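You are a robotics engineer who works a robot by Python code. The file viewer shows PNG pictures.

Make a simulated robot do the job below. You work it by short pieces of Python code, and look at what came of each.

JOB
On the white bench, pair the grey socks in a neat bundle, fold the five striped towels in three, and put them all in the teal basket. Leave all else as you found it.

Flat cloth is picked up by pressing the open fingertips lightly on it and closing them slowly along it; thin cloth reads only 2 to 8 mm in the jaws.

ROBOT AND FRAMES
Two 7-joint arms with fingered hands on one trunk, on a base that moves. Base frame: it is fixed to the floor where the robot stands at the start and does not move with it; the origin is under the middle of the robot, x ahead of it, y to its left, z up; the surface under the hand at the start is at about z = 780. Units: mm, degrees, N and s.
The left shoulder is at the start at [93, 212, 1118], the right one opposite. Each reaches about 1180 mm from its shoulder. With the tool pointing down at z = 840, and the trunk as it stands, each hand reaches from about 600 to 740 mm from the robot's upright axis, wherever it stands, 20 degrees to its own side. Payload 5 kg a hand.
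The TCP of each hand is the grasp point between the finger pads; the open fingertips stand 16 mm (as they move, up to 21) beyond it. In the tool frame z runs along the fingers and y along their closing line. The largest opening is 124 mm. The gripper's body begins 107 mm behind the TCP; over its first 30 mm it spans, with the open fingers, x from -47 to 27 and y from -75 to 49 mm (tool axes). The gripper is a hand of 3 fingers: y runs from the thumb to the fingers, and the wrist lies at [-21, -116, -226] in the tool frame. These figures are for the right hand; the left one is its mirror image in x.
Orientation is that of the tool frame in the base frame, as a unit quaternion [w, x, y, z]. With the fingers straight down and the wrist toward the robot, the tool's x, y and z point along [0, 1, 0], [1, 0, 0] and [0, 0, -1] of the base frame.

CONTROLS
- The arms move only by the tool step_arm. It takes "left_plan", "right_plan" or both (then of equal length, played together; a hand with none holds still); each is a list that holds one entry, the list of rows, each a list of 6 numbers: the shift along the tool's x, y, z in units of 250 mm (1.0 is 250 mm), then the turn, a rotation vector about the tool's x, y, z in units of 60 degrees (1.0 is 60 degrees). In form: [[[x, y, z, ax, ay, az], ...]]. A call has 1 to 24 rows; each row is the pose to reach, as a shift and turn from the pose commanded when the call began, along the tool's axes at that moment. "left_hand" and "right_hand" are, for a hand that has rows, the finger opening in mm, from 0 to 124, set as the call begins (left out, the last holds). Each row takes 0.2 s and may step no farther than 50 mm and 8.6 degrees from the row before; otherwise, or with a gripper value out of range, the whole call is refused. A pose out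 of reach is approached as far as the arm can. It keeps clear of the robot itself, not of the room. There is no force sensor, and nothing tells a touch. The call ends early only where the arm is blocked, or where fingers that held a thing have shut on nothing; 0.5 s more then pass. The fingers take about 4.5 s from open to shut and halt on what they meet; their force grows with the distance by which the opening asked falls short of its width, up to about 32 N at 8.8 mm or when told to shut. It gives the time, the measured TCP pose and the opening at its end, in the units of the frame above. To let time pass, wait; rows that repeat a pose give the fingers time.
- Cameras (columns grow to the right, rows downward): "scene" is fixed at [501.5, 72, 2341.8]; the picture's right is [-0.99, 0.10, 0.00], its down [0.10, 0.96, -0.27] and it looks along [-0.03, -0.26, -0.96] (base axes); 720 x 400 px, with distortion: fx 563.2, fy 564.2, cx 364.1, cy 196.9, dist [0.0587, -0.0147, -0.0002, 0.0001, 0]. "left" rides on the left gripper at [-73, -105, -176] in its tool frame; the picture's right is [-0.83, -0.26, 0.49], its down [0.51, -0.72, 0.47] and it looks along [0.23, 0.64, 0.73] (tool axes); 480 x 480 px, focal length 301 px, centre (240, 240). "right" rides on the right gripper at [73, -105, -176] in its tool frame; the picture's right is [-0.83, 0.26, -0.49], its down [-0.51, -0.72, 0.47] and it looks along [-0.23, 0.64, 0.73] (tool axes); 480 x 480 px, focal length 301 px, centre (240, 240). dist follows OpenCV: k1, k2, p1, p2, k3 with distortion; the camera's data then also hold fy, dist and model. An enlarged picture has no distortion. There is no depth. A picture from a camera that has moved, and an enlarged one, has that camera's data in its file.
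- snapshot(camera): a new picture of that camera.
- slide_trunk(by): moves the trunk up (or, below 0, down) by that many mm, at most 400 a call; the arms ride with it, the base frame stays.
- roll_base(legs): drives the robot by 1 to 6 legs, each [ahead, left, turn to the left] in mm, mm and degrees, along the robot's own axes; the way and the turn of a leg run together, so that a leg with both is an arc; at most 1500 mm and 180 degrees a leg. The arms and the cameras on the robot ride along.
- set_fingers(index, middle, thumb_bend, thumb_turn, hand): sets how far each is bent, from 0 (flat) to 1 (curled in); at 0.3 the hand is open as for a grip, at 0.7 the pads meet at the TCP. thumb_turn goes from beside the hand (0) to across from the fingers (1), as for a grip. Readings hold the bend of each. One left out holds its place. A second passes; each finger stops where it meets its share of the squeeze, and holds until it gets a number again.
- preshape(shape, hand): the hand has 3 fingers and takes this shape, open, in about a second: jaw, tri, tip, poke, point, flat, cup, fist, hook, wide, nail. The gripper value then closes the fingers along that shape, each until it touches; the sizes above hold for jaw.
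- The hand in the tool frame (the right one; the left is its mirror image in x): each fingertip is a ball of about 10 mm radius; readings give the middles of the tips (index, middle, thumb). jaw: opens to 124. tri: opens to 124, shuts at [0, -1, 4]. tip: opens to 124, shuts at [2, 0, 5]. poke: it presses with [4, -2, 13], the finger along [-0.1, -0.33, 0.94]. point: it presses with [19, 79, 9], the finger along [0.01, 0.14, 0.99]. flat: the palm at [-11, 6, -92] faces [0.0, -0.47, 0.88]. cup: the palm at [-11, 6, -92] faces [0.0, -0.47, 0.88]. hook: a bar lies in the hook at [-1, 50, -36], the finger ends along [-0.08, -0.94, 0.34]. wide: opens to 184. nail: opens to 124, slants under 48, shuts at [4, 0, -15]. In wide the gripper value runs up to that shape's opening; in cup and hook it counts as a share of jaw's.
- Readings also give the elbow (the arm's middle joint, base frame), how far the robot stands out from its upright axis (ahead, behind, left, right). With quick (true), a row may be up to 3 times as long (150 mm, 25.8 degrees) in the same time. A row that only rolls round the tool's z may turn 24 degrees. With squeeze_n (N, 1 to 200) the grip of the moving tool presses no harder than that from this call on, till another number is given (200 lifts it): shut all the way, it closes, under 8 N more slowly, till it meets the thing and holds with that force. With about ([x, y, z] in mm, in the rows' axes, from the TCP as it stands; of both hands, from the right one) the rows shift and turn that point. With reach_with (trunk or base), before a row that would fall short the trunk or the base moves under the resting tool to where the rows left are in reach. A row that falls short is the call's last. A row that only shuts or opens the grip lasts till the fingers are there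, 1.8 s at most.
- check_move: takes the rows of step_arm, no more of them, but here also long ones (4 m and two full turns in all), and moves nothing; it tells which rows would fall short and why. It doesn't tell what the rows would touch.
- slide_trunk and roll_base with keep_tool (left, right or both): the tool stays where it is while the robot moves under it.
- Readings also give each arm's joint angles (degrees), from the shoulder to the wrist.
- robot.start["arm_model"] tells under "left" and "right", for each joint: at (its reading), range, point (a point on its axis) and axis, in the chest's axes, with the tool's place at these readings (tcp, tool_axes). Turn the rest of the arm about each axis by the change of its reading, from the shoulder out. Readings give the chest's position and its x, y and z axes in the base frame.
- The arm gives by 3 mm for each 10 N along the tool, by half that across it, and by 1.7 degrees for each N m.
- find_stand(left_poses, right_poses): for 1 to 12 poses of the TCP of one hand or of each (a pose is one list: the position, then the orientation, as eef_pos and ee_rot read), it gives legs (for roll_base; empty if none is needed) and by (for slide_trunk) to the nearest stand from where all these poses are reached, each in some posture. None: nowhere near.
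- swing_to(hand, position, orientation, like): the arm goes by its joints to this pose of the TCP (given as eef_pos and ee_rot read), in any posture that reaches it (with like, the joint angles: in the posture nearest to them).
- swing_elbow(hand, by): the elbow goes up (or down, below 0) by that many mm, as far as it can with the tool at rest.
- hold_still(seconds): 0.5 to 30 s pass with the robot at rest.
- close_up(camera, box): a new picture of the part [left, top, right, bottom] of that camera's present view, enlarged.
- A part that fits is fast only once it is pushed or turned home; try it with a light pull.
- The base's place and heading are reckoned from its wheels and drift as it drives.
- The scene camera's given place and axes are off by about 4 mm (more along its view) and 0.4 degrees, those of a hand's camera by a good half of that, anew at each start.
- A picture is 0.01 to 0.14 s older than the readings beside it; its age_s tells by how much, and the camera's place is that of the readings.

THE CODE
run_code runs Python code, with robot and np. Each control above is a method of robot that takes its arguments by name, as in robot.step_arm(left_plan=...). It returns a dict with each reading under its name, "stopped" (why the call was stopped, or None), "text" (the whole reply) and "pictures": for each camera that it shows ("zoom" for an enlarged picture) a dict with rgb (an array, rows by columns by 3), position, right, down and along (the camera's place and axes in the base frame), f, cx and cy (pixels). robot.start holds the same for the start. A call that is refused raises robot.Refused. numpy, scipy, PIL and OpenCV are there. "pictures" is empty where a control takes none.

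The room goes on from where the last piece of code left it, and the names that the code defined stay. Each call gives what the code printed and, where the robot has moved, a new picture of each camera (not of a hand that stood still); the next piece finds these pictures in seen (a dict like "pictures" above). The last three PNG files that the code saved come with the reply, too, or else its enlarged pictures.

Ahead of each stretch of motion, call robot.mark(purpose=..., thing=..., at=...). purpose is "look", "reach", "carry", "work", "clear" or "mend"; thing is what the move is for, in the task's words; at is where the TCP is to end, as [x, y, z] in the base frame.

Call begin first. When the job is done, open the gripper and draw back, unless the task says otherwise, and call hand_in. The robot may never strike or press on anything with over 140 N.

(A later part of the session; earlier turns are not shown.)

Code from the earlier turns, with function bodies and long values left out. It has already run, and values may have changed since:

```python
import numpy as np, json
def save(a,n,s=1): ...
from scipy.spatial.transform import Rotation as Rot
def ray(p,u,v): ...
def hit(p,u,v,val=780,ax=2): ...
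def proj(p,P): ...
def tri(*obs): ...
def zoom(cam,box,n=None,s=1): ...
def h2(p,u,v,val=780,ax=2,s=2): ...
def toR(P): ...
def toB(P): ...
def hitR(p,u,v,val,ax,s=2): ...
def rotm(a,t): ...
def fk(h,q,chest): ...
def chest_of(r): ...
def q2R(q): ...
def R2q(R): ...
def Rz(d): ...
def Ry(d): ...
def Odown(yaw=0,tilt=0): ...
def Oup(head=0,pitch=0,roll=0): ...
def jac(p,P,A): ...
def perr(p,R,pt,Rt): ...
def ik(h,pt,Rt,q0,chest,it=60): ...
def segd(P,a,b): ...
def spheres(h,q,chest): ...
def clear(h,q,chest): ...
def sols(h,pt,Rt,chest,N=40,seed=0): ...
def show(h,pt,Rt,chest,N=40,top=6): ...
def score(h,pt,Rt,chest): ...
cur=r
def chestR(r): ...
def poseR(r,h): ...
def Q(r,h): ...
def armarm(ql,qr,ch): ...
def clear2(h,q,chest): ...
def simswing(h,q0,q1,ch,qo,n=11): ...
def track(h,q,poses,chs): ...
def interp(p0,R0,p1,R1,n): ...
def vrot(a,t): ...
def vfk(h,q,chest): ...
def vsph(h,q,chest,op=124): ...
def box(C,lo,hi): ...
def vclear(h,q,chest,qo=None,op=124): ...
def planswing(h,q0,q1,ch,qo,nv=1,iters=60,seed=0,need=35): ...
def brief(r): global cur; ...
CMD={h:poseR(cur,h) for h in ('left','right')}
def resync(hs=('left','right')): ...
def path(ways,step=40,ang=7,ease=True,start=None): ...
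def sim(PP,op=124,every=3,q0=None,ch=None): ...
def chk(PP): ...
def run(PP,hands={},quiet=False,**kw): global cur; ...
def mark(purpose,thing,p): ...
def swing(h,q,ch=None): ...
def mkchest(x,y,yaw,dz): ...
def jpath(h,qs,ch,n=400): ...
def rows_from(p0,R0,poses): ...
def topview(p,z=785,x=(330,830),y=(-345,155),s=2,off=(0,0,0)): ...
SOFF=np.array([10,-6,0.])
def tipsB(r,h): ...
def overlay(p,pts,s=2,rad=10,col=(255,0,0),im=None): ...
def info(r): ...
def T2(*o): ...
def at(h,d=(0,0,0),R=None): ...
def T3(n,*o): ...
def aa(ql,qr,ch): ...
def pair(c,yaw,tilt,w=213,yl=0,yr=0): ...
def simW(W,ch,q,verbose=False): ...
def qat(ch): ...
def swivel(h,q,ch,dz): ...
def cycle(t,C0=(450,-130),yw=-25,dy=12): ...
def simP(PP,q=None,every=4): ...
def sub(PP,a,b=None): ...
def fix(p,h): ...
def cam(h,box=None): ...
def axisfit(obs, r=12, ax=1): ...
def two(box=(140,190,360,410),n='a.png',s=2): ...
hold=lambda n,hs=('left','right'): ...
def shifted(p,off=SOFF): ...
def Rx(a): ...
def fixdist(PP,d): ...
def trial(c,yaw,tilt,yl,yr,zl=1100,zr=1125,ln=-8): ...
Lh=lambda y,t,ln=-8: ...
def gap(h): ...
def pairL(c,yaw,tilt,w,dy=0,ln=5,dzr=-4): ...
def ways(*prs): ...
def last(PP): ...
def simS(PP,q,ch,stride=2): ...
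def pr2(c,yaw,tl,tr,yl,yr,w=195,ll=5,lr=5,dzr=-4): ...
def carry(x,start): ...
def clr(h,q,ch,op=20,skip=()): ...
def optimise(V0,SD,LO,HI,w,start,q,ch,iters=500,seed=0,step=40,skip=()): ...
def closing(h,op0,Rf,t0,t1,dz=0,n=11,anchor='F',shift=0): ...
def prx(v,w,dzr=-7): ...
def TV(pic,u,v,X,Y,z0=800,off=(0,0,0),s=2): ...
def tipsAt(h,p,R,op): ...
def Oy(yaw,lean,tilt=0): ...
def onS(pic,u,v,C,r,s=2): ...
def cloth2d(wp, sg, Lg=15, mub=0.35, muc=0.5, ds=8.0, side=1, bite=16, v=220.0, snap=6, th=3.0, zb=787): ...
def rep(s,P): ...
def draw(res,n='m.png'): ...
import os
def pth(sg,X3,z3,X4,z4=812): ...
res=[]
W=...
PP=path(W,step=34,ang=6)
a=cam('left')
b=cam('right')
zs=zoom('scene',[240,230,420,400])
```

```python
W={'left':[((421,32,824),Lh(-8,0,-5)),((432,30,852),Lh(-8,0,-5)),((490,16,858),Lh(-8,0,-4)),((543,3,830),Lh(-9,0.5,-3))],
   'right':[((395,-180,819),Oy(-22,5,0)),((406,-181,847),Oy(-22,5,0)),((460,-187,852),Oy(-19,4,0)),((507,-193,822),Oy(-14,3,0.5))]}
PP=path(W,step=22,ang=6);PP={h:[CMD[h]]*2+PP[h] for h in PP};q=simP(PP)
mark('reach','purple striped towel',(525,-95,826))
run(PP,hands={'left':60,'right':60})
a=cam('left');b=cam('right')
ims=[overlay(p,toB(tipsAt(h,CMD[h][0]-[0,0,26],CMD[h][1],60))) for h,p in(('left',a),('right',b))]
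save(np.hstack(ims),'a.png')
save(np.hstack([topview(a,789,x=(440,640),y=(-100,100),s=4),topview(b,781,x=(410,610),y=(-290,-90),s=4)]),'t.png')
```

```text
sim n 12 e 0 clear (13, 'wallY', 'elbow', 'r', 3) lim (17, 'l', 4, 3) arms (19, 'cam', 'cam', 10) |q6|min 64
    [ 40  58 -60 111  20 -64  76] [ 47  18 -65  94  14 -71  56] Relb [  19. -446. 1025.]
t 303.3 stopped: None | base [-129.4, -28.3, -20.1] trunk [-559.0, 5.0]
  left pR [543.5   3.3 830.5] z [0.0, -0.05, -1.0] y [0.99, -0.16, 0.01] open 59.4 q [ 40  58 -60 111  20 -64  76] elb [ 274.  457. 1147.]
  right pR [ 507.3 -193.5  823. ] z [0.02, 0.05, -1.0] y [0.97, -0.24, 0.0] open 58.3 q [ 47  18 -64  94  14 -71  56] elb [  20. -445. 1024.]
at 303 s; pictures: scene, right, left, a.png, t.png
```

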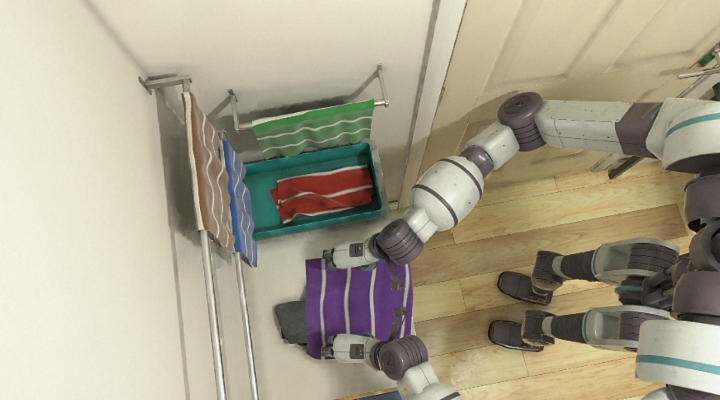

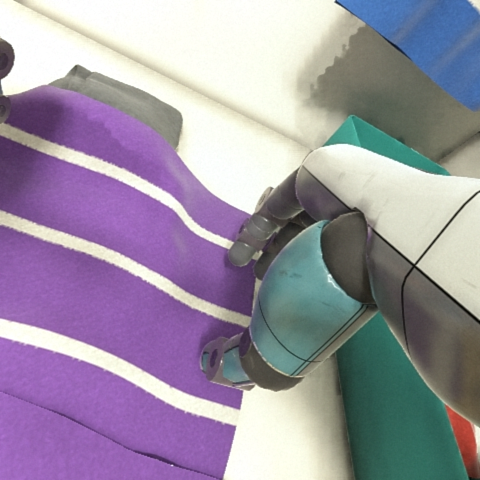

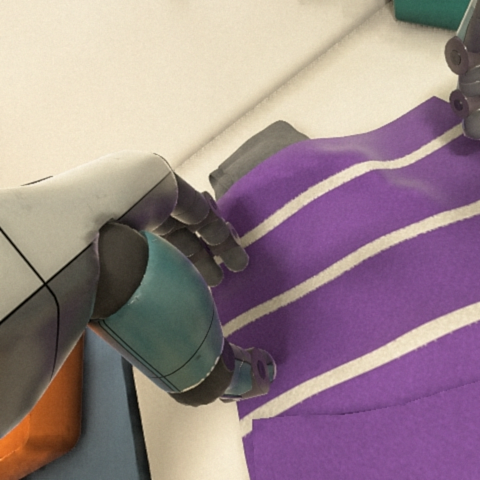

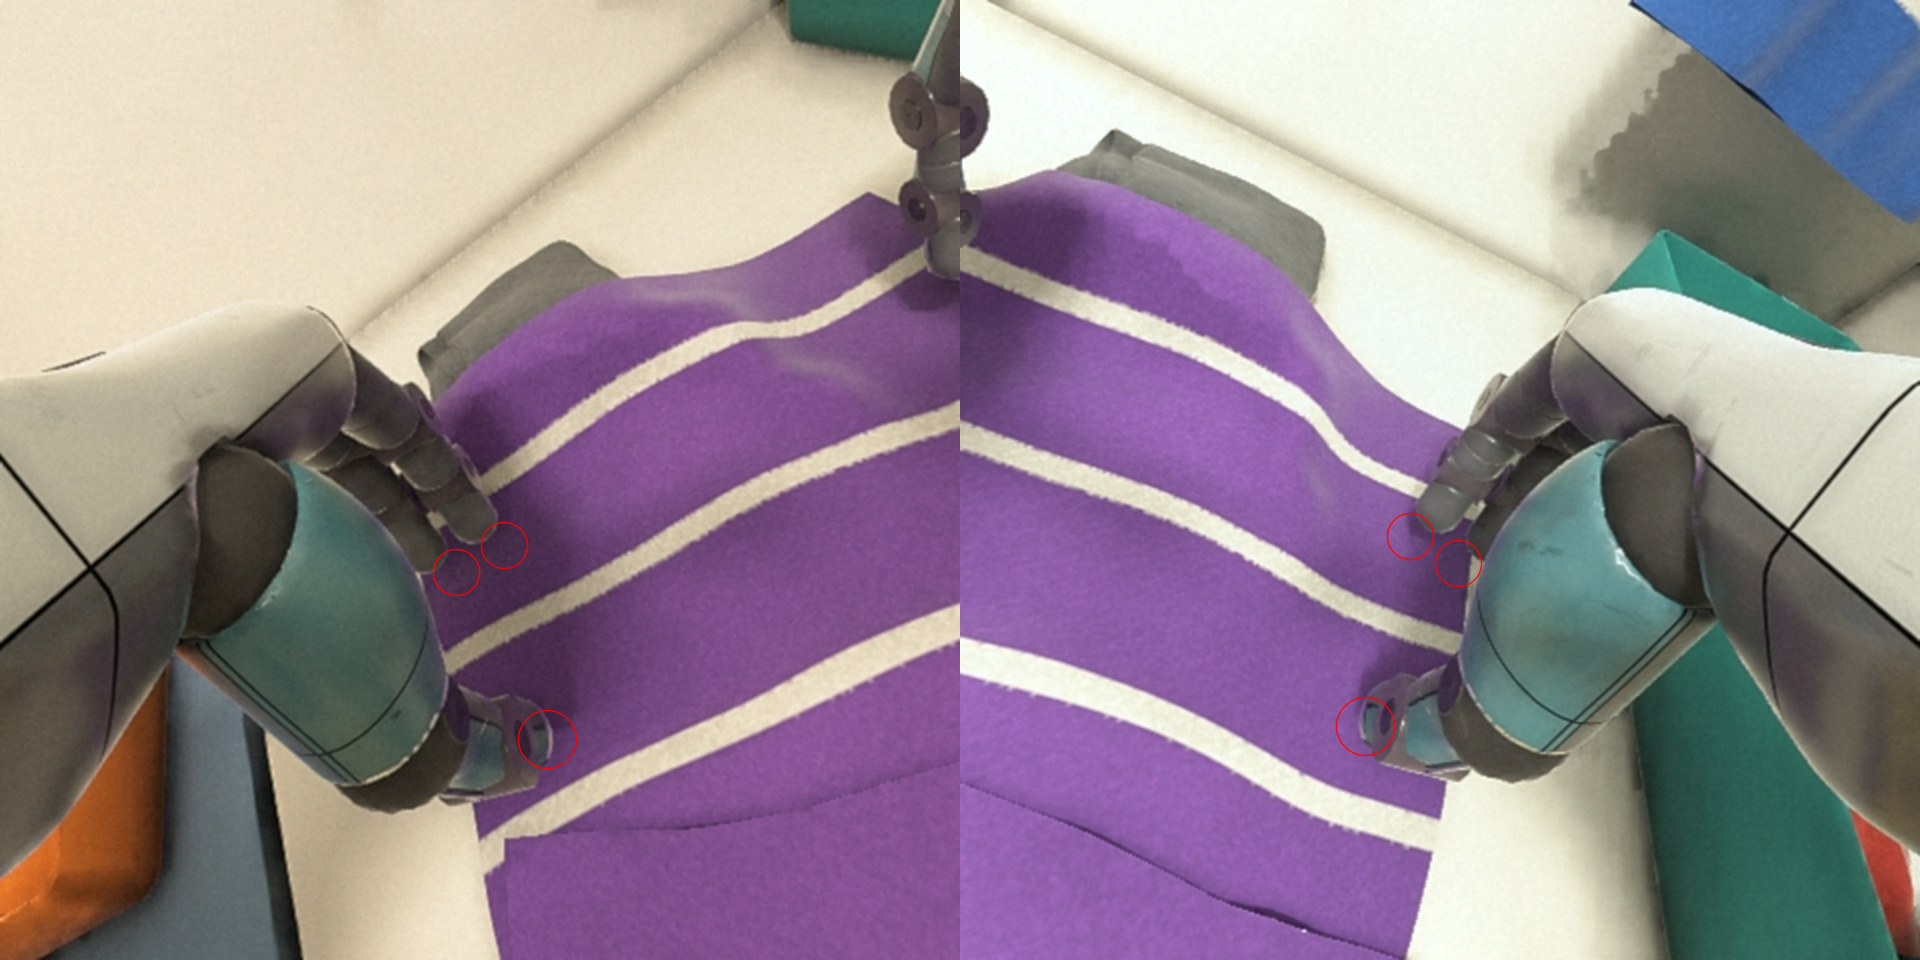

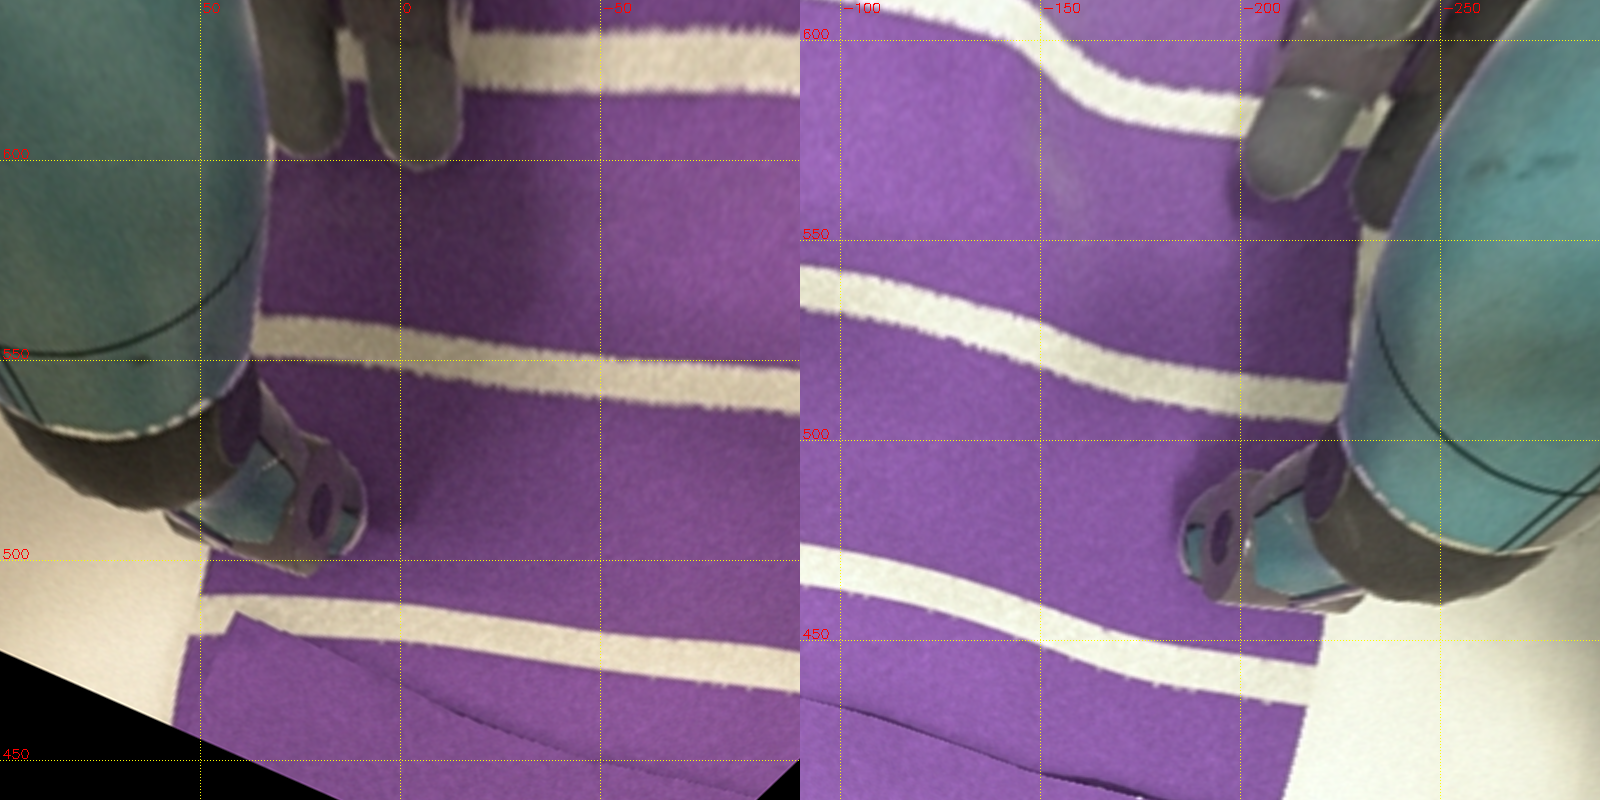

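```python
print({h:np.round(toR(np.array(cur[h+'_fingertips'])),1).tolist() for h in CMD})
W={'left':[((546,7,812),Lh(-9,0.5,-2)),((546,7,803.5),Lh(-9,0.5,-2))],'right':[((504,-196,804),Oy(-13,2,0.5)),((504,-196,795.5),Oy(-13,2,0.5))]}
PP=path(W,step=9,ang=6)
run(PP)
for h in CMD: print(h,np.round(poseR(cur,h)[0]-CMD[h][0],1),np.round(toR(np.array(cur[h+'_fingertips'])),1).tolist())
```

```text
{'left': [[-5.9, 40.8, 5.5], [18.7, 37.9, 4.4], [-3.0, -40.7, 3.8]], 'right': [[12.0, 39.5, 5.2], [-13.2, 39.8, 4.8], [-3.1, -40.8, 3.8]]}
t 304.8 stopped: None | base [-129.4, -28.4, -20.1] trunk [-559.0, 5.0]
  left pR [546.5   6.5 803.4] z [0.01, -0.04, -1.0] y [0.99, -0.15, 0.01] open 59.4 q [ 39  57 -60 108  18 -63  76] elb [ 270.  451. 1136.]
  right pR [ 504.2 -196.3  796.3] z [0.02, 0.03, -1.0] y [0.97, -0.23, 0.01] open 58.3 q [ 47  18 -66  92  13 -69  55] elb [  15. -445. 1020.]
left [ 0.5 -0.5 -0.1] [[-5.9, 40.8, 5.5], [18.7, 37.9, 4.4], [-3.0, -40.7, 3.8]]
right [ 0.2 -0.3  0.8] [[12.0, 39.5, 5.2], [-13.2, 39.8, 4.8], [-3.1, -40.8, 3.8]]
at 305 s; pictures: scene, right, left
```

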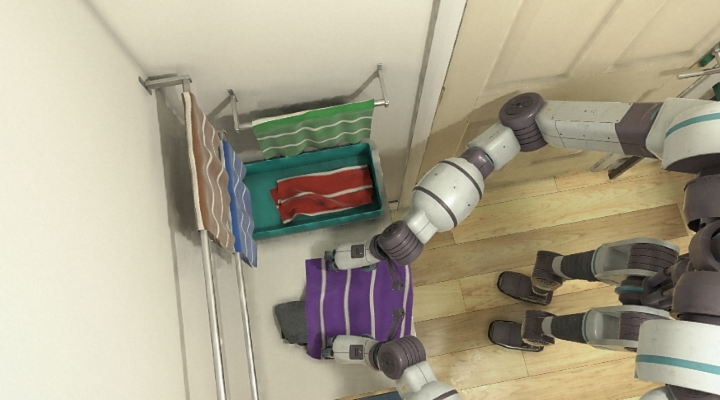

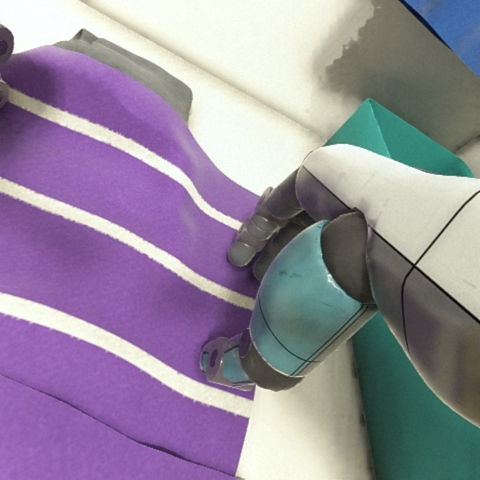

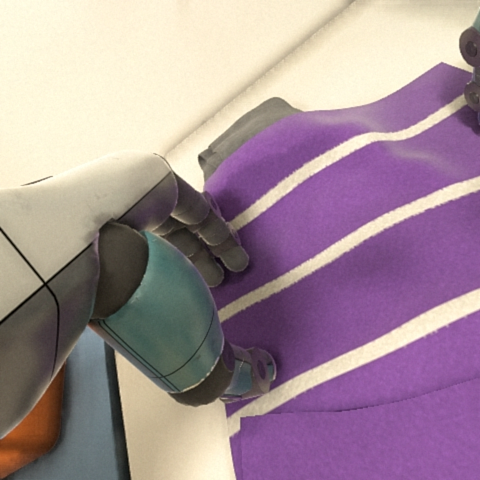

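```python
run({h:[at(h,(0,0,-2.5))] for h in CMD},quiet=True)
for h in CMD: print(h,np.round(poseR(cur,h)[0]-CMD[h][0],1),np.round(np.array(cur[h+'_fingertips']),1).tolist(),np.round(np.degrees(Rot.from_matrix(poseR(cur,h)[1]@CMD[h][1].T).as_rotvec()),2))
```

```text
left [ 0.6 -0.3  0.7] [[-9.1, 40.2, 5.5], [15.8, 39.1, 4.6], [0.2, -40.8, 3.8]] [-0.  -0.1  0.2]
right [ 0.  -0.4  0.6] [[8.9, 40.3, 5.2], [-16.3, 38.6, 4.8], [0.1, -40.9, 3.8]] [ 0.1  0.1 -0.1]
at 305 s; pictures: scene
```

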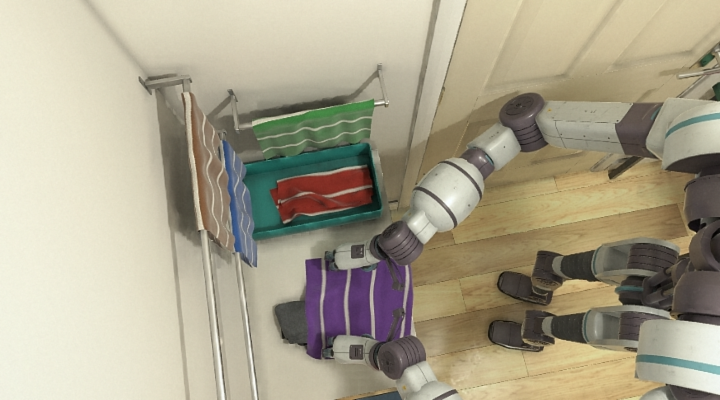

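```python
run({h:[at(h,(0,0,-2.))] for h in CMD},quiet=True)
def st():
    for h in CMD: print(h,np.round(CMD[h][0],1),np.round(poseR(cur,h)[0]-CMD[h][0],1),np.round(np.array(cur[h+'_fingertips']),1).tolist(),np.round(np.degrees(Rot.from_matrix(poseR(cur,h)[1]@CMD[h][1].T).as_rotvec()),2),gap(h))
st();a,b=two((150,210,330,420))
```

```text
left [546.   7. 799.] [ 0.7 -0.3  2.2] [[-9.1, 40.2, 5.5], [15.8, 39.1, 4.6], [0.2, -40.8, 3.8]] [-0.1 -0.3  0.2] [81.5 81.4]
right [ 504. -196.  791.] [-0.  -0.1  2.2] [[8.9, 40.3, 5.2], [-16.3, 38.6, 4.8], [0.1, -40.9, 3.8]] [ 0.1  0.1 -0.1] [81.7 81.2]
at 306 s; pictures: scene, a.png
```

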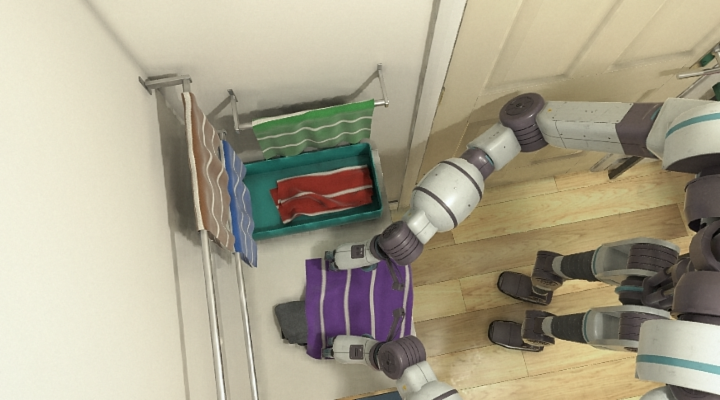

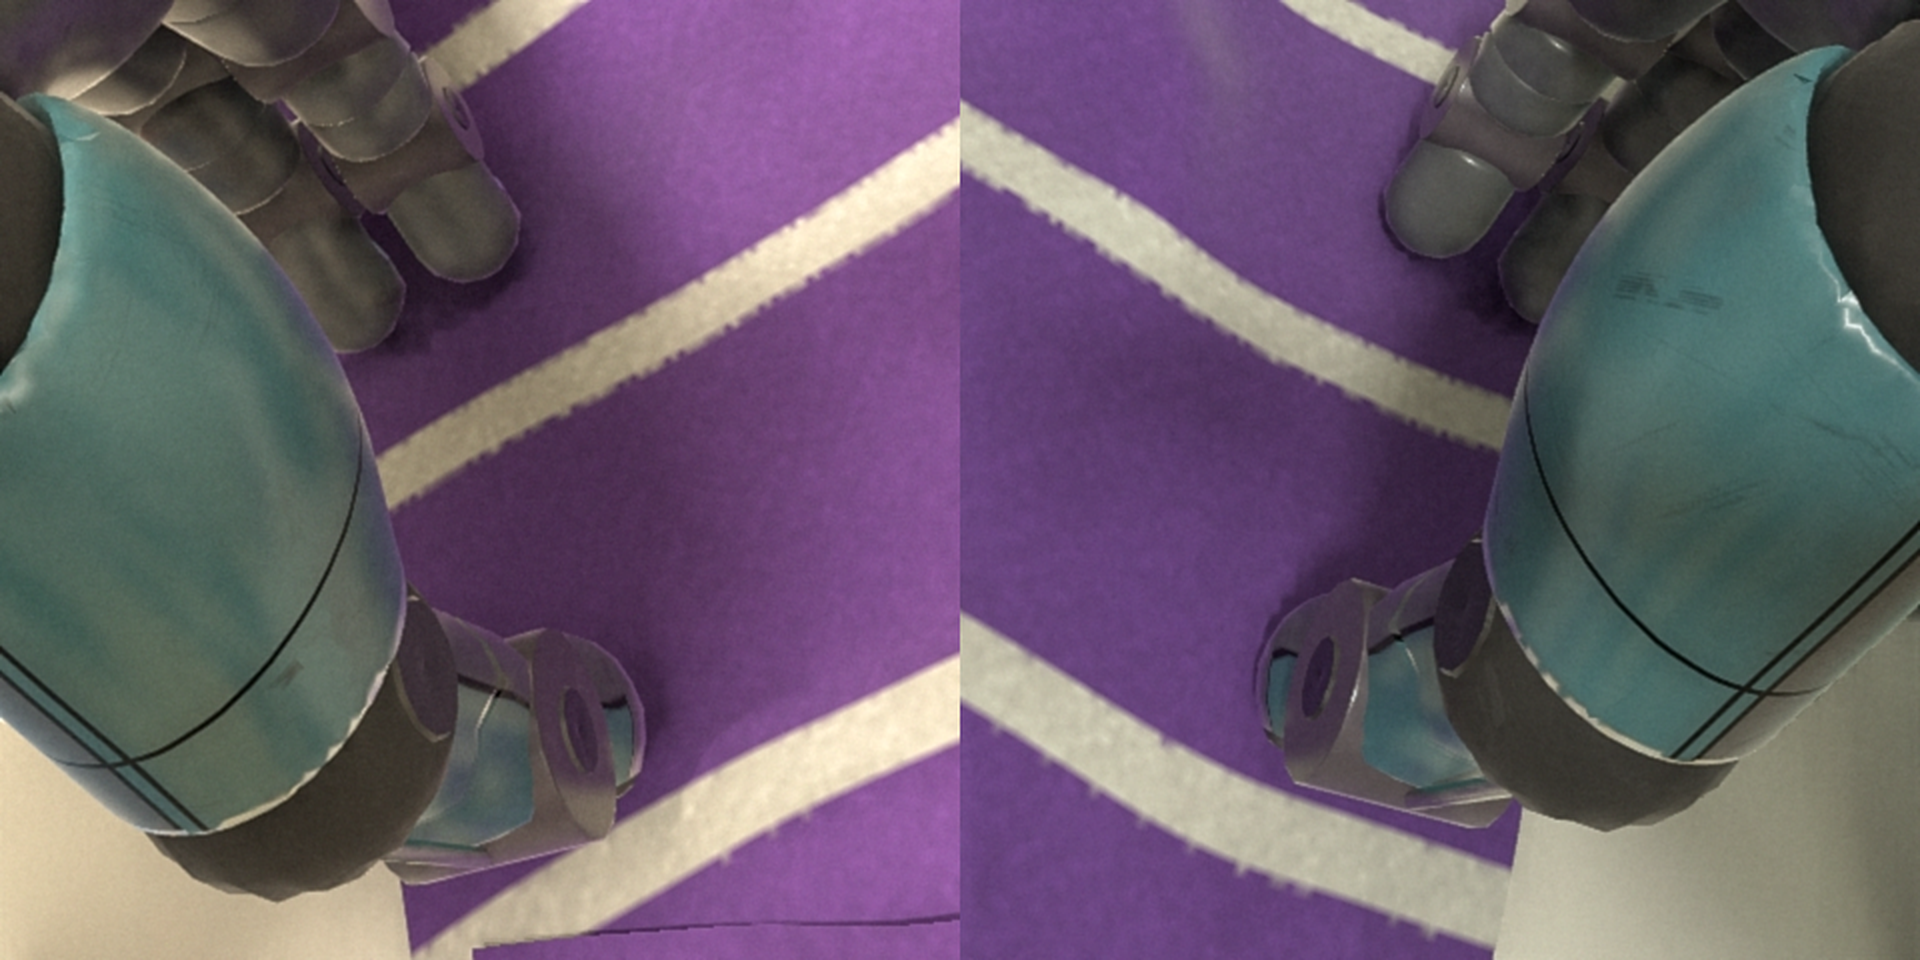

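```python
mark('reach','purple striped towel',(525,-95,796))
run({h:[at(h,(0,0,.3))]*16 for h in CMD},hands={'left':0,'right':0},squeeze_n=6,quiet=True)
print(cur['left_gripper'] if 'left_gripper' in cur else [k for k in cur if 'left' in k]);st();a,b=two((150,210,330,420))
```

```text
['left_eef_pos', 'left_ee_rot', 'left_opening', 'left_shape', 'left_bend', 'left_fingertips', 'left_joint angles', 'left_elbow', "left joints allow a turn about the tool's z of", 'trunk travel left (down, up)']
left [546.    7.  799.3] [ 0.6 -0.6  3.1] [[-8.6, 2.9, 4.6], [15.2, 3.5, 4.5], [0.2, -13.9, 4.8]] [-0.  -0.1  0.2] [19. 23.]
right [ 504.  -196.   791.3] [-0.3  0.3  2.8] [[8.9, 4.8, 5.8], [-15.8, 3.1, 4.3], [-0.1, -12.9, 5.4]] [ 0.1  0.1 -0.1] [19.9 22.4]
at 312 s; pictures: scene, right, left, a.png
```

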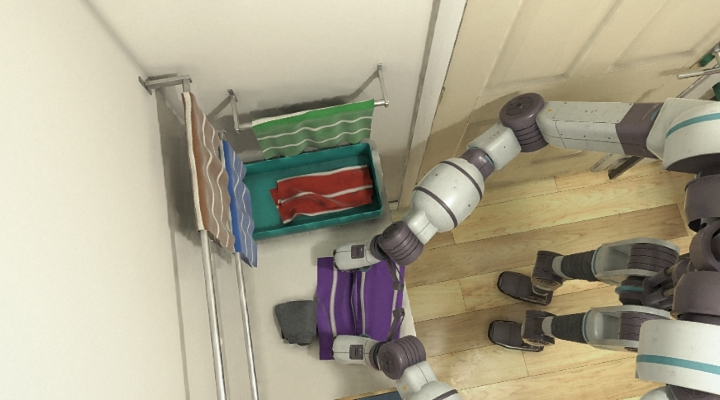

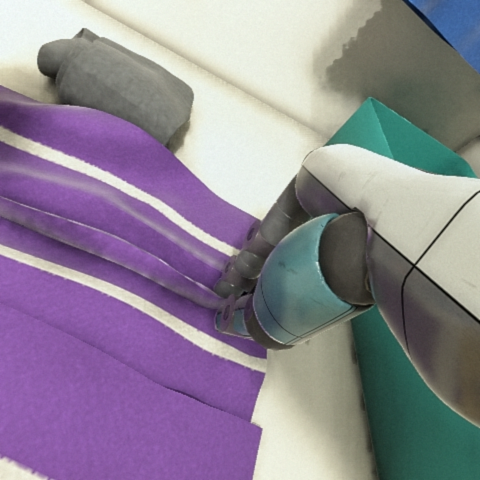

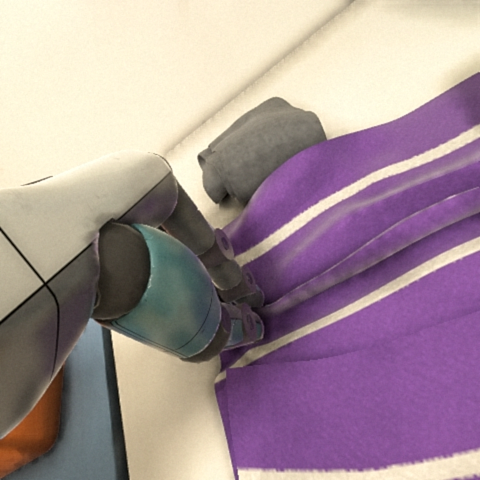

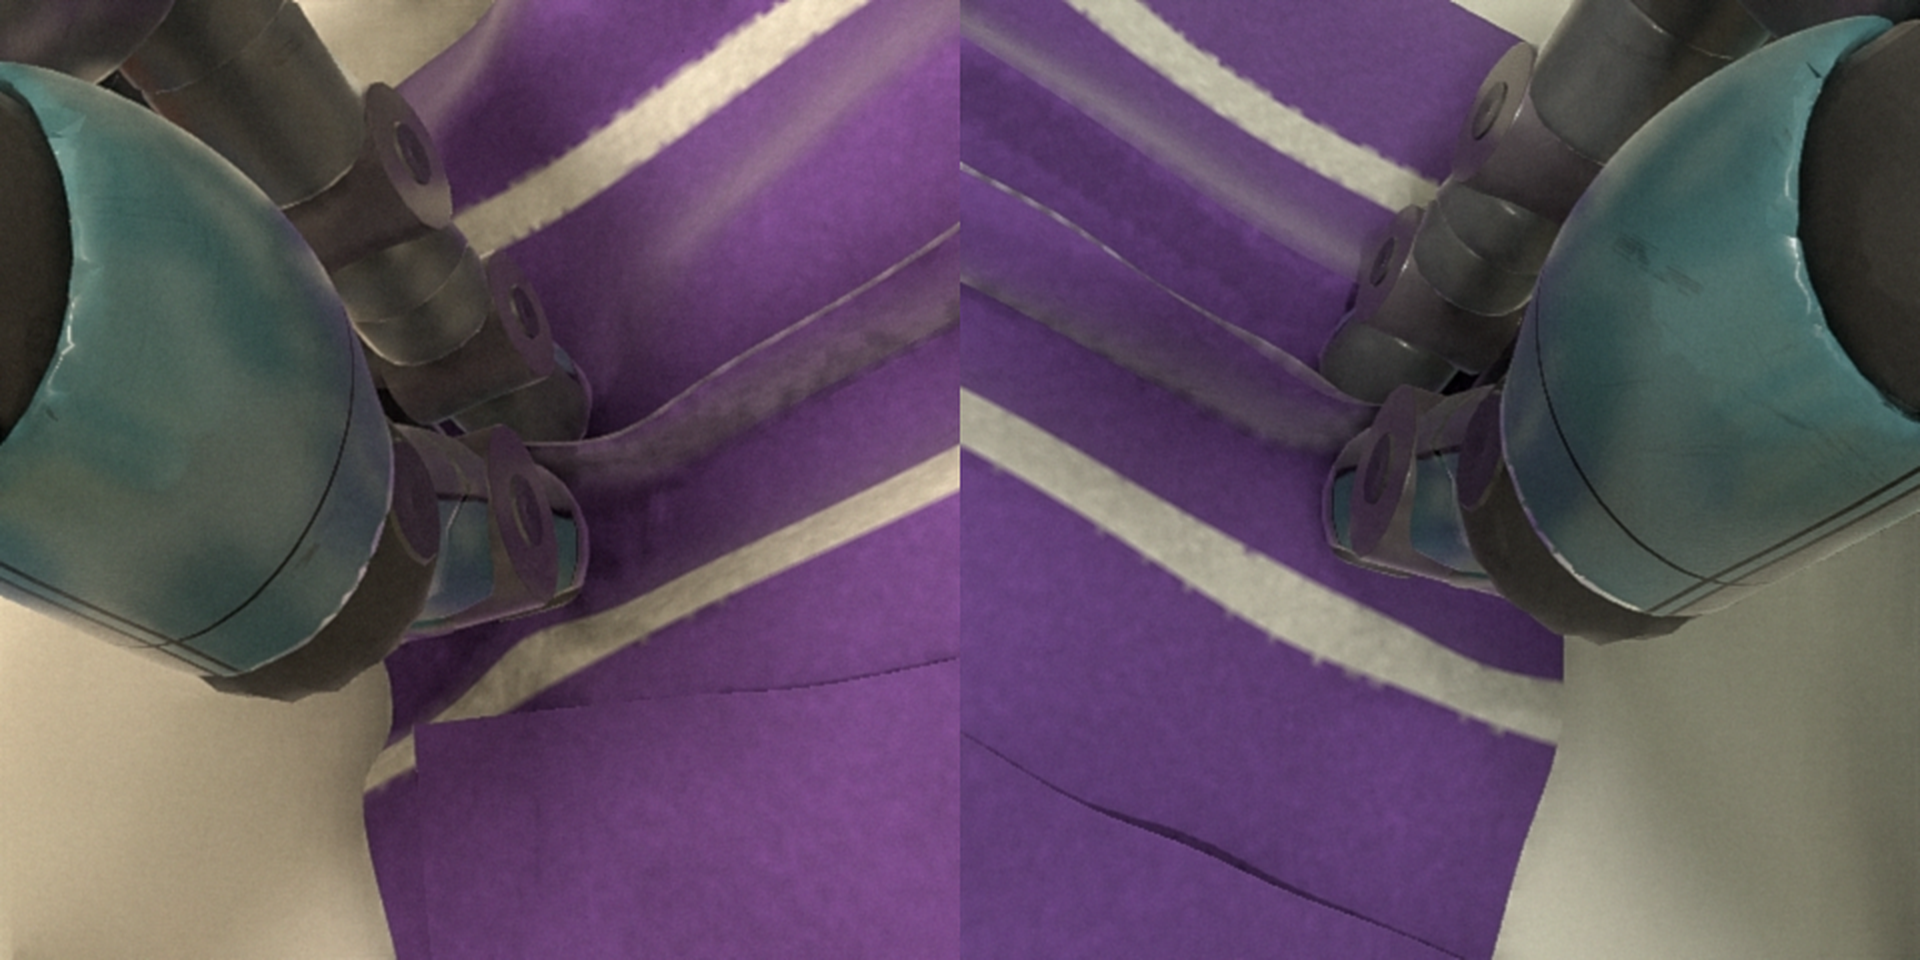

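```python
def zp(x):
    X0,zt,X1,z1,X2,z2,X3,z3,X4=x
    return [(X0,1068,8),(X0+5,zt,8),((X0+X1)/2+2,(zt+z1)/2+4,8),(X1,z1,8),(X2,z2,6),(X3,z3,3),(X4,810,1)]
def ev(x,conds=((10,.35,.5),(13,.3,.6),(17,.45,.5)),sg=127,bite=24,show=False,v=170.):
    J=0;res=[]
    for Lg,mb,mc in conds:
        s,o=cloth2d(zp(x),sg,Lg,mb,mc,side=1,bite=bite,snap=8,v=v);res.append((s,o));r,hh=rep(s,o[-1])
        if show: print(Lg,r,hh)
        if len(r)!=4: J+=3000;continue
        J+=(r[0][1]-r[2][1])**2+(r[1][1]-r[3][1]-6)**2+(r[2][0]-259)**2+.3*(r[2][1]-594)**2
    return (J/len(conds),res) if show else J/len(conds)
x=[476,1030,616,912,576,895,521,850,484]
J,res=ev(x,show=True);print(J)
x2=[470,1030,612,905,578,895,530,852,492];J,res2=ev(x2,show=True);print(J);draw(res+res2)
```

```text
10 [(0, 578), (128, 453), (265, 588), (386, 475)] 9
13 [(0, 573), (128, 450), (265, 584), (386, 468)] 12
17 [(0, 567), (128, 449), (265, 582), (386, 469)] 16
891.3333333333334
10 [(0, 582), (128, 455), (265, 589), (386, 469)] 9
13 [(0, 586), (128, 461), (257, 584), (386, 459)] 15
17 [(0, 583), (128, 463), (257, 585), (386, 459)] 19
194.26666666666665
at 312 s; pictures: m.png
```

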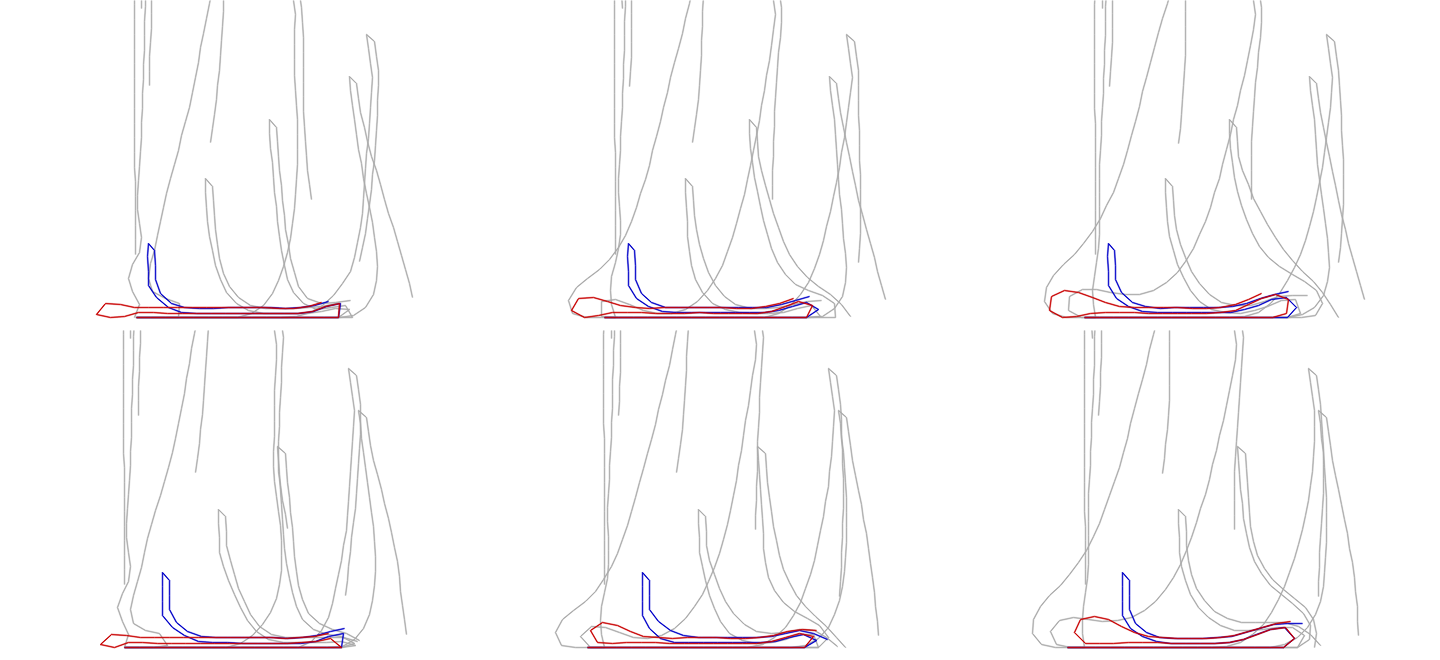

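```python
W={'left':[((546,7,812),Lh(-9,1,-2)),((530,9,880),Lh(-9,3,-4)),((495,13,975),Lh(-8,6,-6)),((474,15,1072),Lh(-8,8,-8))],
   'right':[((504,-196,804),Oy(-13,2,1)),((497,-195,872),Oy(-17,5,3)),((480,-192,968),Oy(-22,8,6)),((471,-190,1065),Oy(-25,10,8))]}
P0={h:[at(h,(0,0,2)),at(h,(0,0,6))] for h in CMD};P1=path(W,step=30,ang=6,start=last(P0));PP={h:P0[h]+P1[h] for h in CMD};q=simP(PP)
def zfold(x,yl=15,yr=-190):
    pts=zp(x)[1:];return {'left':[((X,yl,z-(2 if z<820 else 0)),Lh(-8,t,-8 if z>900 else -5)) for X,z,t in pts],'right':[((X-3,yr,z-7-(2 if z<820 else 0)),Oy(-23 if z>880 else -20,10 if z>900 else 6,t)) for X,z,t in pts]}
x2=[474,1030,616,905,582,895,534,852,496]
PZ=path(zfold(x2),step=32,ang=6,start=last(PP));simP(PZ,q)
mark('work','purple striped towel',(472,-88,1068))
run(PP,hands={'left':0,'right':0},squeeze_n=13);print(gap('left'),gap('right'))
a=cam('left');b=cam('right');save(np.hstack([a['rgb'],b['rgb']]),'a.png',2)
zs=zoom('scene',[240,230,420,400],'s.png')
```

```text
sim n 14 e 0 clear (10, 'wallY', 'elbow', 'r', 10) lim (5, 'l', 4, 13) arms (23, 'cam', 'cam', 0) |q6|min 62
    [ 46  71 -49 139  29 -79  84] [ 53  18 -55 117  13 -96  67] Relb [  47. -467. 1061.]
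sim n 15 e 0 clear (8, 'wallY', 'elbow', 'r', 1) lim (6, 'l', 4, 0) arms (32, 'cam', 'cam', 9) |q6|min 59
    [ 34  60 -59 116  14 -63  83] [ 44  18 -64  94  10 -71  63] Relb [  -2. -439. 1007.]
t 315.3 stopped: None | base [-129.3, -28.4, -20.1] trunk [-559.0, 5.0]
  left pR [ 474.2   15.1 1071.7] z [0.14, -0.15, -0.98] y [0.98, -0.12, 0.16] open 0.0 q [ 46  71 -49 139  29 -79  84] elb [ 265.  521. 1247.]
  right pR [ 471.4 -189.6 1065. ] z [0.19, 0.1, -0.98] y [0.89, -0.44, 0.13] open 0.0 q [ 53  18 -55 117  14 -96  66] elb [  49. -467. 1061.]
[18.6 22.3] [20.2 21.4]
at 317 s; pictures: scene, right, left, a.png, s.png
```

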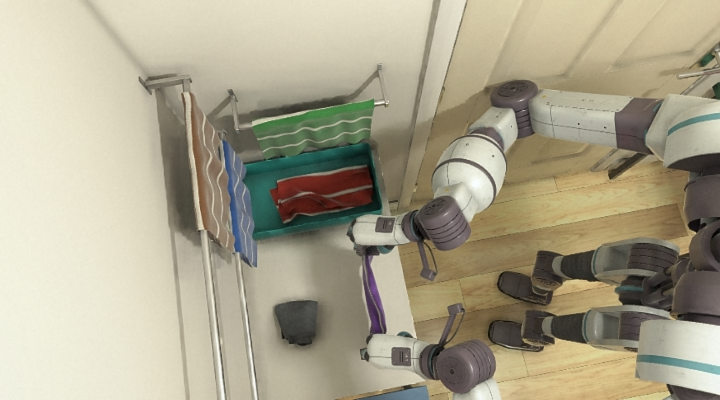

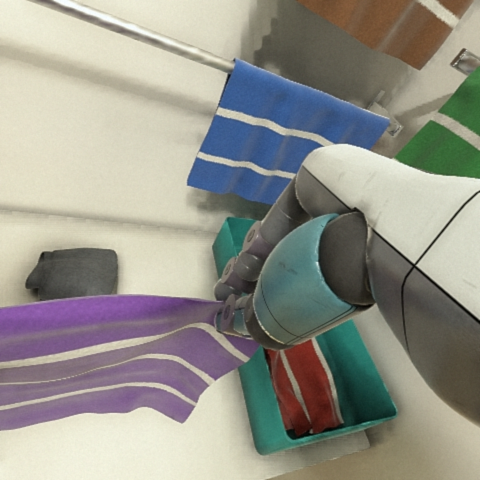

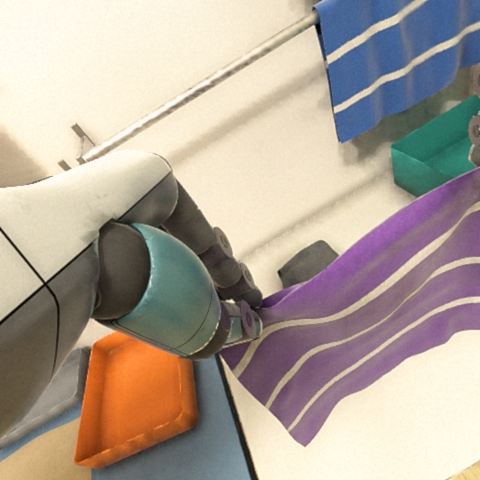

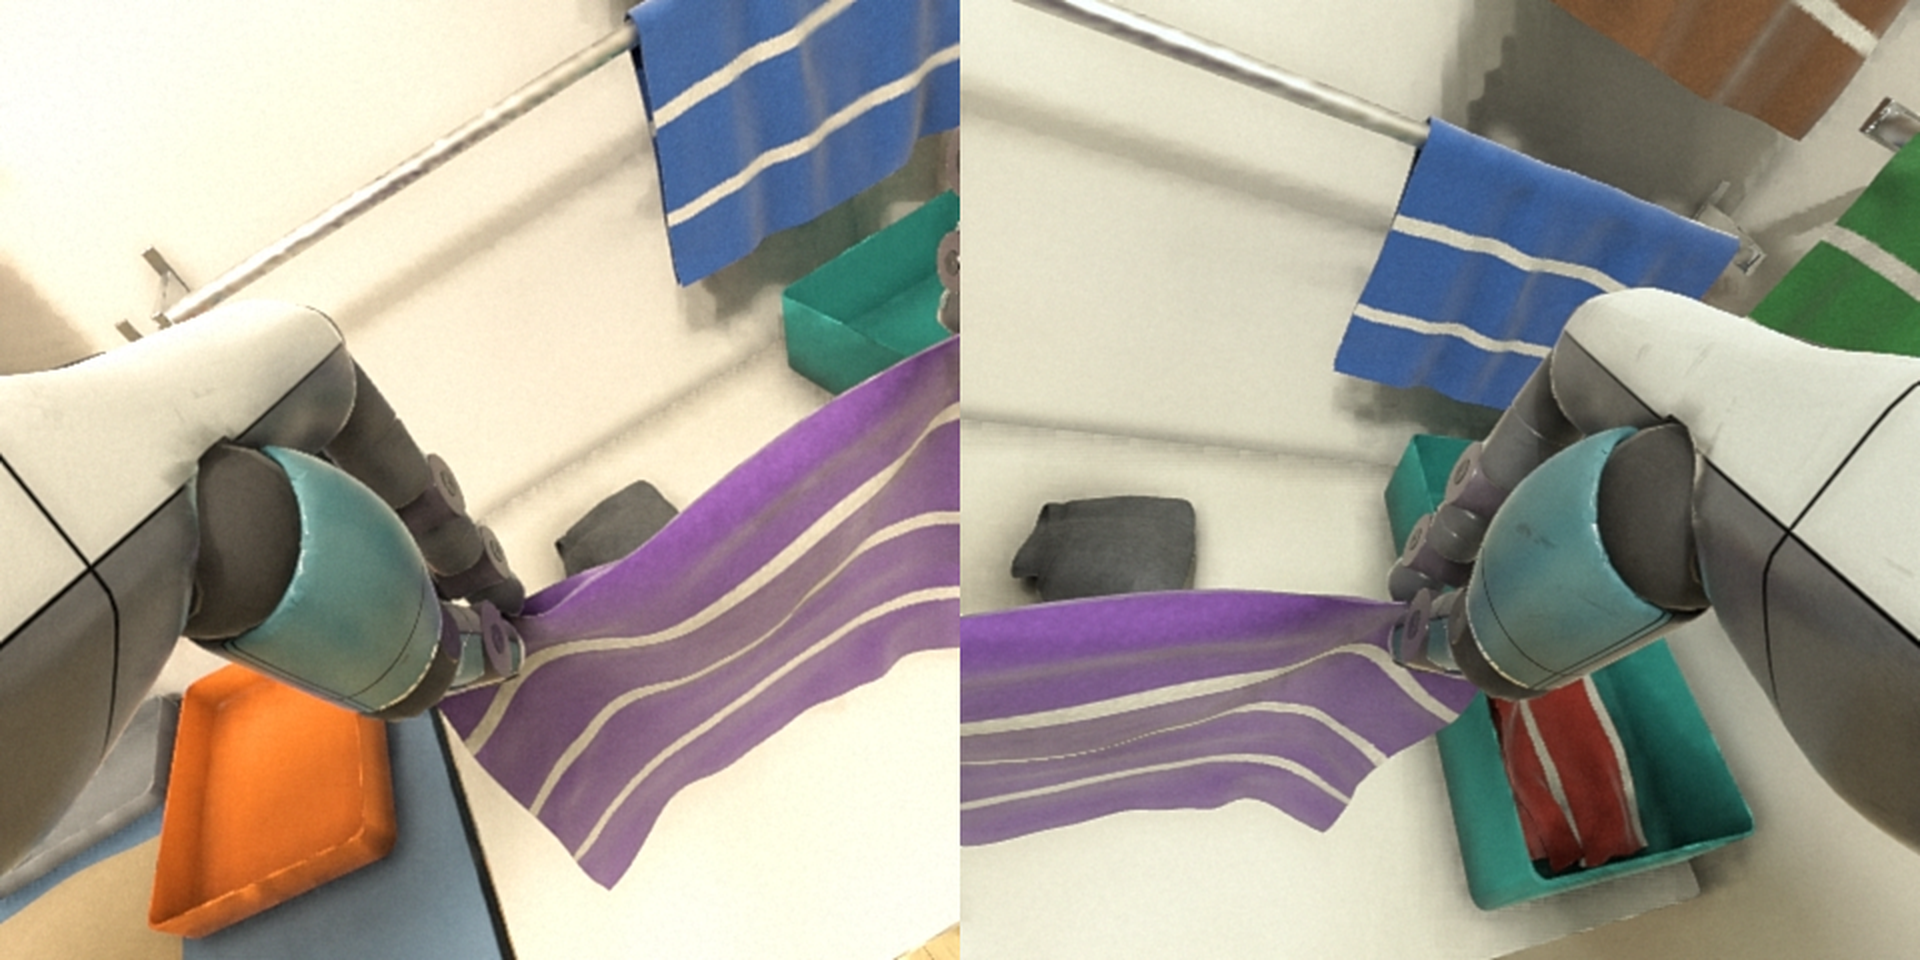

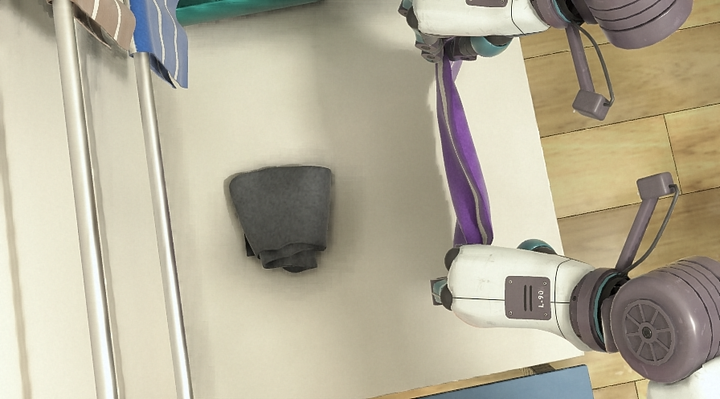

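```python
def edgefit(pic,uv,dists,X0,ax=0):
    best=None
    for Xa in np.arange(X0-50,X0+50,2.):
        for sl in np.arange(-40,41,4.):
            n=len(uv);P=np.array([hitR(pic,u,v,Xa+sl*i/(n-1),ax) for i,(u,v) in enumerate(uv)]);d=np.linalg.norm(np.diff(P,axis=0),axis=1);e=((d-dists)**2).sum()+.003*sl*sl
            if best is None or e<best[0]: best=(e,P,d)
    print(round(best[0],1),np.round(best[1]).astype(int).tolist(),np.round(best[2]))
edgefit(a,[(470,755),(532,813),(577,858),(610,888)],[69,69,51],460)
edgefit(b,[(1455-960,718),(1386-960,764),(1350-960,802),(1326-960,831)],[69,69,51],460)
```

```text
7.9 [[480, 63, 975], [472, 62, 905], [464, 61, 839], [456, 59, 788]] [70. 67. 51.]
27.5 [[502, -298, 851], [494, -267, 789], [486, -257, 726], [478, -250, 674]] [70. 64. 52.]
at 317 s; pictures: none, as the robot has not moved
```

```python
print(np.round(toR(a['position'])),np.round(toR(b['position'])))
for Y in(45,52,58): print(Y,[np.round(hitR(a,u,v,Y,1)).astype(int).tolist() for u,v in[(470,755),(532,813),(577,858),(610,888)]])
for Y in(-215,-222,-230): print(Y,[np.round(hitR(b,u-960,v,Y,1)).astype(int).tolist() for u,v in[(1455,718),(1386,764),(1350,802),(1326,831)]])
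hemL=[(610,888),(660,812),(715,758),(800,708),(880,675),(900,655),(955,648)];hemR=[(962,845),(1050,826),(1140,808),(1210,805),(1245,799),(1290,812),(1326,831)]
for z in(800,815,830,845):
    print(z,'L',[np.round(hitR(a,u,v,z,2)[:2]).astype(int).tolist() for u,v in hemL]);print('    R',[np.round(hitR(b,u-960,v,z-7,2)[:2]+[3,-10]).astype(int).tolist() for u,v in hemR])
```

```text
[ 338.  -18. 1238.] [ 372.  -97. 1235.]
45 [[448, 45, 1034], [444, 45, 975], [438, 45, 922], [434, 45, 870]]
52 [[461, 52, 1011], [456, 52, 946], [449, 52, 887], [445, 52, 829]]
58 [[471, 58, 992], [466, 58, 921], [458, 58, 856], [454, 58, 794]]
-215 [[448, -215, 1010], [456, -215, 925], [456, -215, 859], [454, -215, 802]]
-222 [[452, -222, 997], [462, -222, 907], [461, -222, 836], [459, -222, 776]]
-230 [[458, -230, 982], [467, -230, 886], [467, -230, 811], [464, -230, 746]]
800 L [[453, 57], [476, 7], [488, -41], [489, -106], [483, -160], [487, -178], [475, -206]]
    R [[478, -29], [482, -69], [486, -115], [483, -155], [484, -176], [473, -205], [458, -227]]
815 L [[449, 54], [471, 6], [483, -41], [484, -103], [478, -155], [482, -173], [471, -200]]
    R [[475, -31], [478, -70], [482, -114], [479, -153], [480, -174], [469, -201], [456, -223]]
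830 L [[445, 52], [467, 6], [478, -40], [479, -100], [473, -150], [477, -167], [466, -193]]
    R [[471, -34], [475, -71], [478, -114], [475, -152], [476, -171], [466, -198], [453, -219]]
845 L [[441, 49], [462, 5], [472, -39], [474, -97], [468, -145], [472, -162], [461, -187]]
    R [[468, -37], [471, -73], [475, -114], [472, -150], [473, -169], [463, -195], [450, -215]]
at 317 s; pictures: none, as the robot has not moved
```

```python
for x in ([474,1042,616,918,582,903,534,856,492],[474,1042,620,915,584,900,534,854,490],[474,1042,616,910,582,897,534,852,490]):
    J,res=ev(x,sg=121,bite=14,show=True);print(x,J)
```

```text
10 [(0, 592), (120, 473), (249, 597), (386, 461)] 12
13 [(0, 587), (120, 470), (249, 594), (386, 464)] 15
17 [(0, 583), (120, 470), (249, 592), (386, 461)] 18
[474, 1042, 616, 918, 582, 903, 534, 856, 492] 167.96666666666667
10 [(0, 588), (120, 469), (249, 594), (386, 461)] 12
13 [(0, 587), (120, 470), (249, 593), (386, 463)] 15
17 [(0, 582), (120, 468), (249, 590), (386, 460)] 18
[474, 1042, 620, 915, 584, 900, 534, 854, 490] 150.03333333333333
10 [(0, 592), (128, 474), (249, 588), (377, 465), (386, 473)] 15
13 [(0, 585), (120, 468), (249, 592), (386, 462)] 15
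17 [(0, 582), (120, 468), (249, 590), (386, 459)] 18
[474, 1042, 616, 910, 582, 897, 534, 852, 490] 1109.3333333333333
at 317 s; pictures: none, as the robot has not moved
```

```python
xz=[474,1042,618,920,582,903,534,856,490];WZ=zfold(xz,17,-191)
PP=path({h:w[:3] for h,w in WZ.items()},step=30,ang=6);simP(PP)
mark('work','purple striped towel',(616,-87,916));run(PP)
a=cam('left');b=cam('right');save(np.hstack([a['rgb'],b['rgb']]),'a.png',2)
zs=zoom('scene',[240,230,420,400]);save(topview(zs,788,off=SOFF),'t.png')
```

```text
sim n 10 e 0 clear (8, 'wallY', 'elbow', 'r', 1) lim (6, 'l', 4, 0) arms (45, 'cam', 'cam', 0) |q6|min 59
    [ 42  62 -54 111  21 -59  77] [ 53  10 -59  86   9 -70  64] Relb [  81. -410. 1049.]
t 319.3 stopped: None | base [-129.4, -28.4, -20.1] trunk [-559.0, 5.0]
  left pR [618.3  16.9 920. ] z [0.14, -0.15, -0.98] y [0.98, -0.12, 0.15] open 0.0 q [ 43  62 -55 111  21 -59  77] elb [ 278.  477. 1183.]
  right pR [ 615.4 -190.8  914. ] z [0.19, 0.1, -0.98] y [0.9, -0.41, 0.14] open 0.0 q [ 53  10 -59  86   9 -71  63] elb [  82. -409. 1049.]
at 319 s; pictures: scene, right, left, a.png, t.png
```

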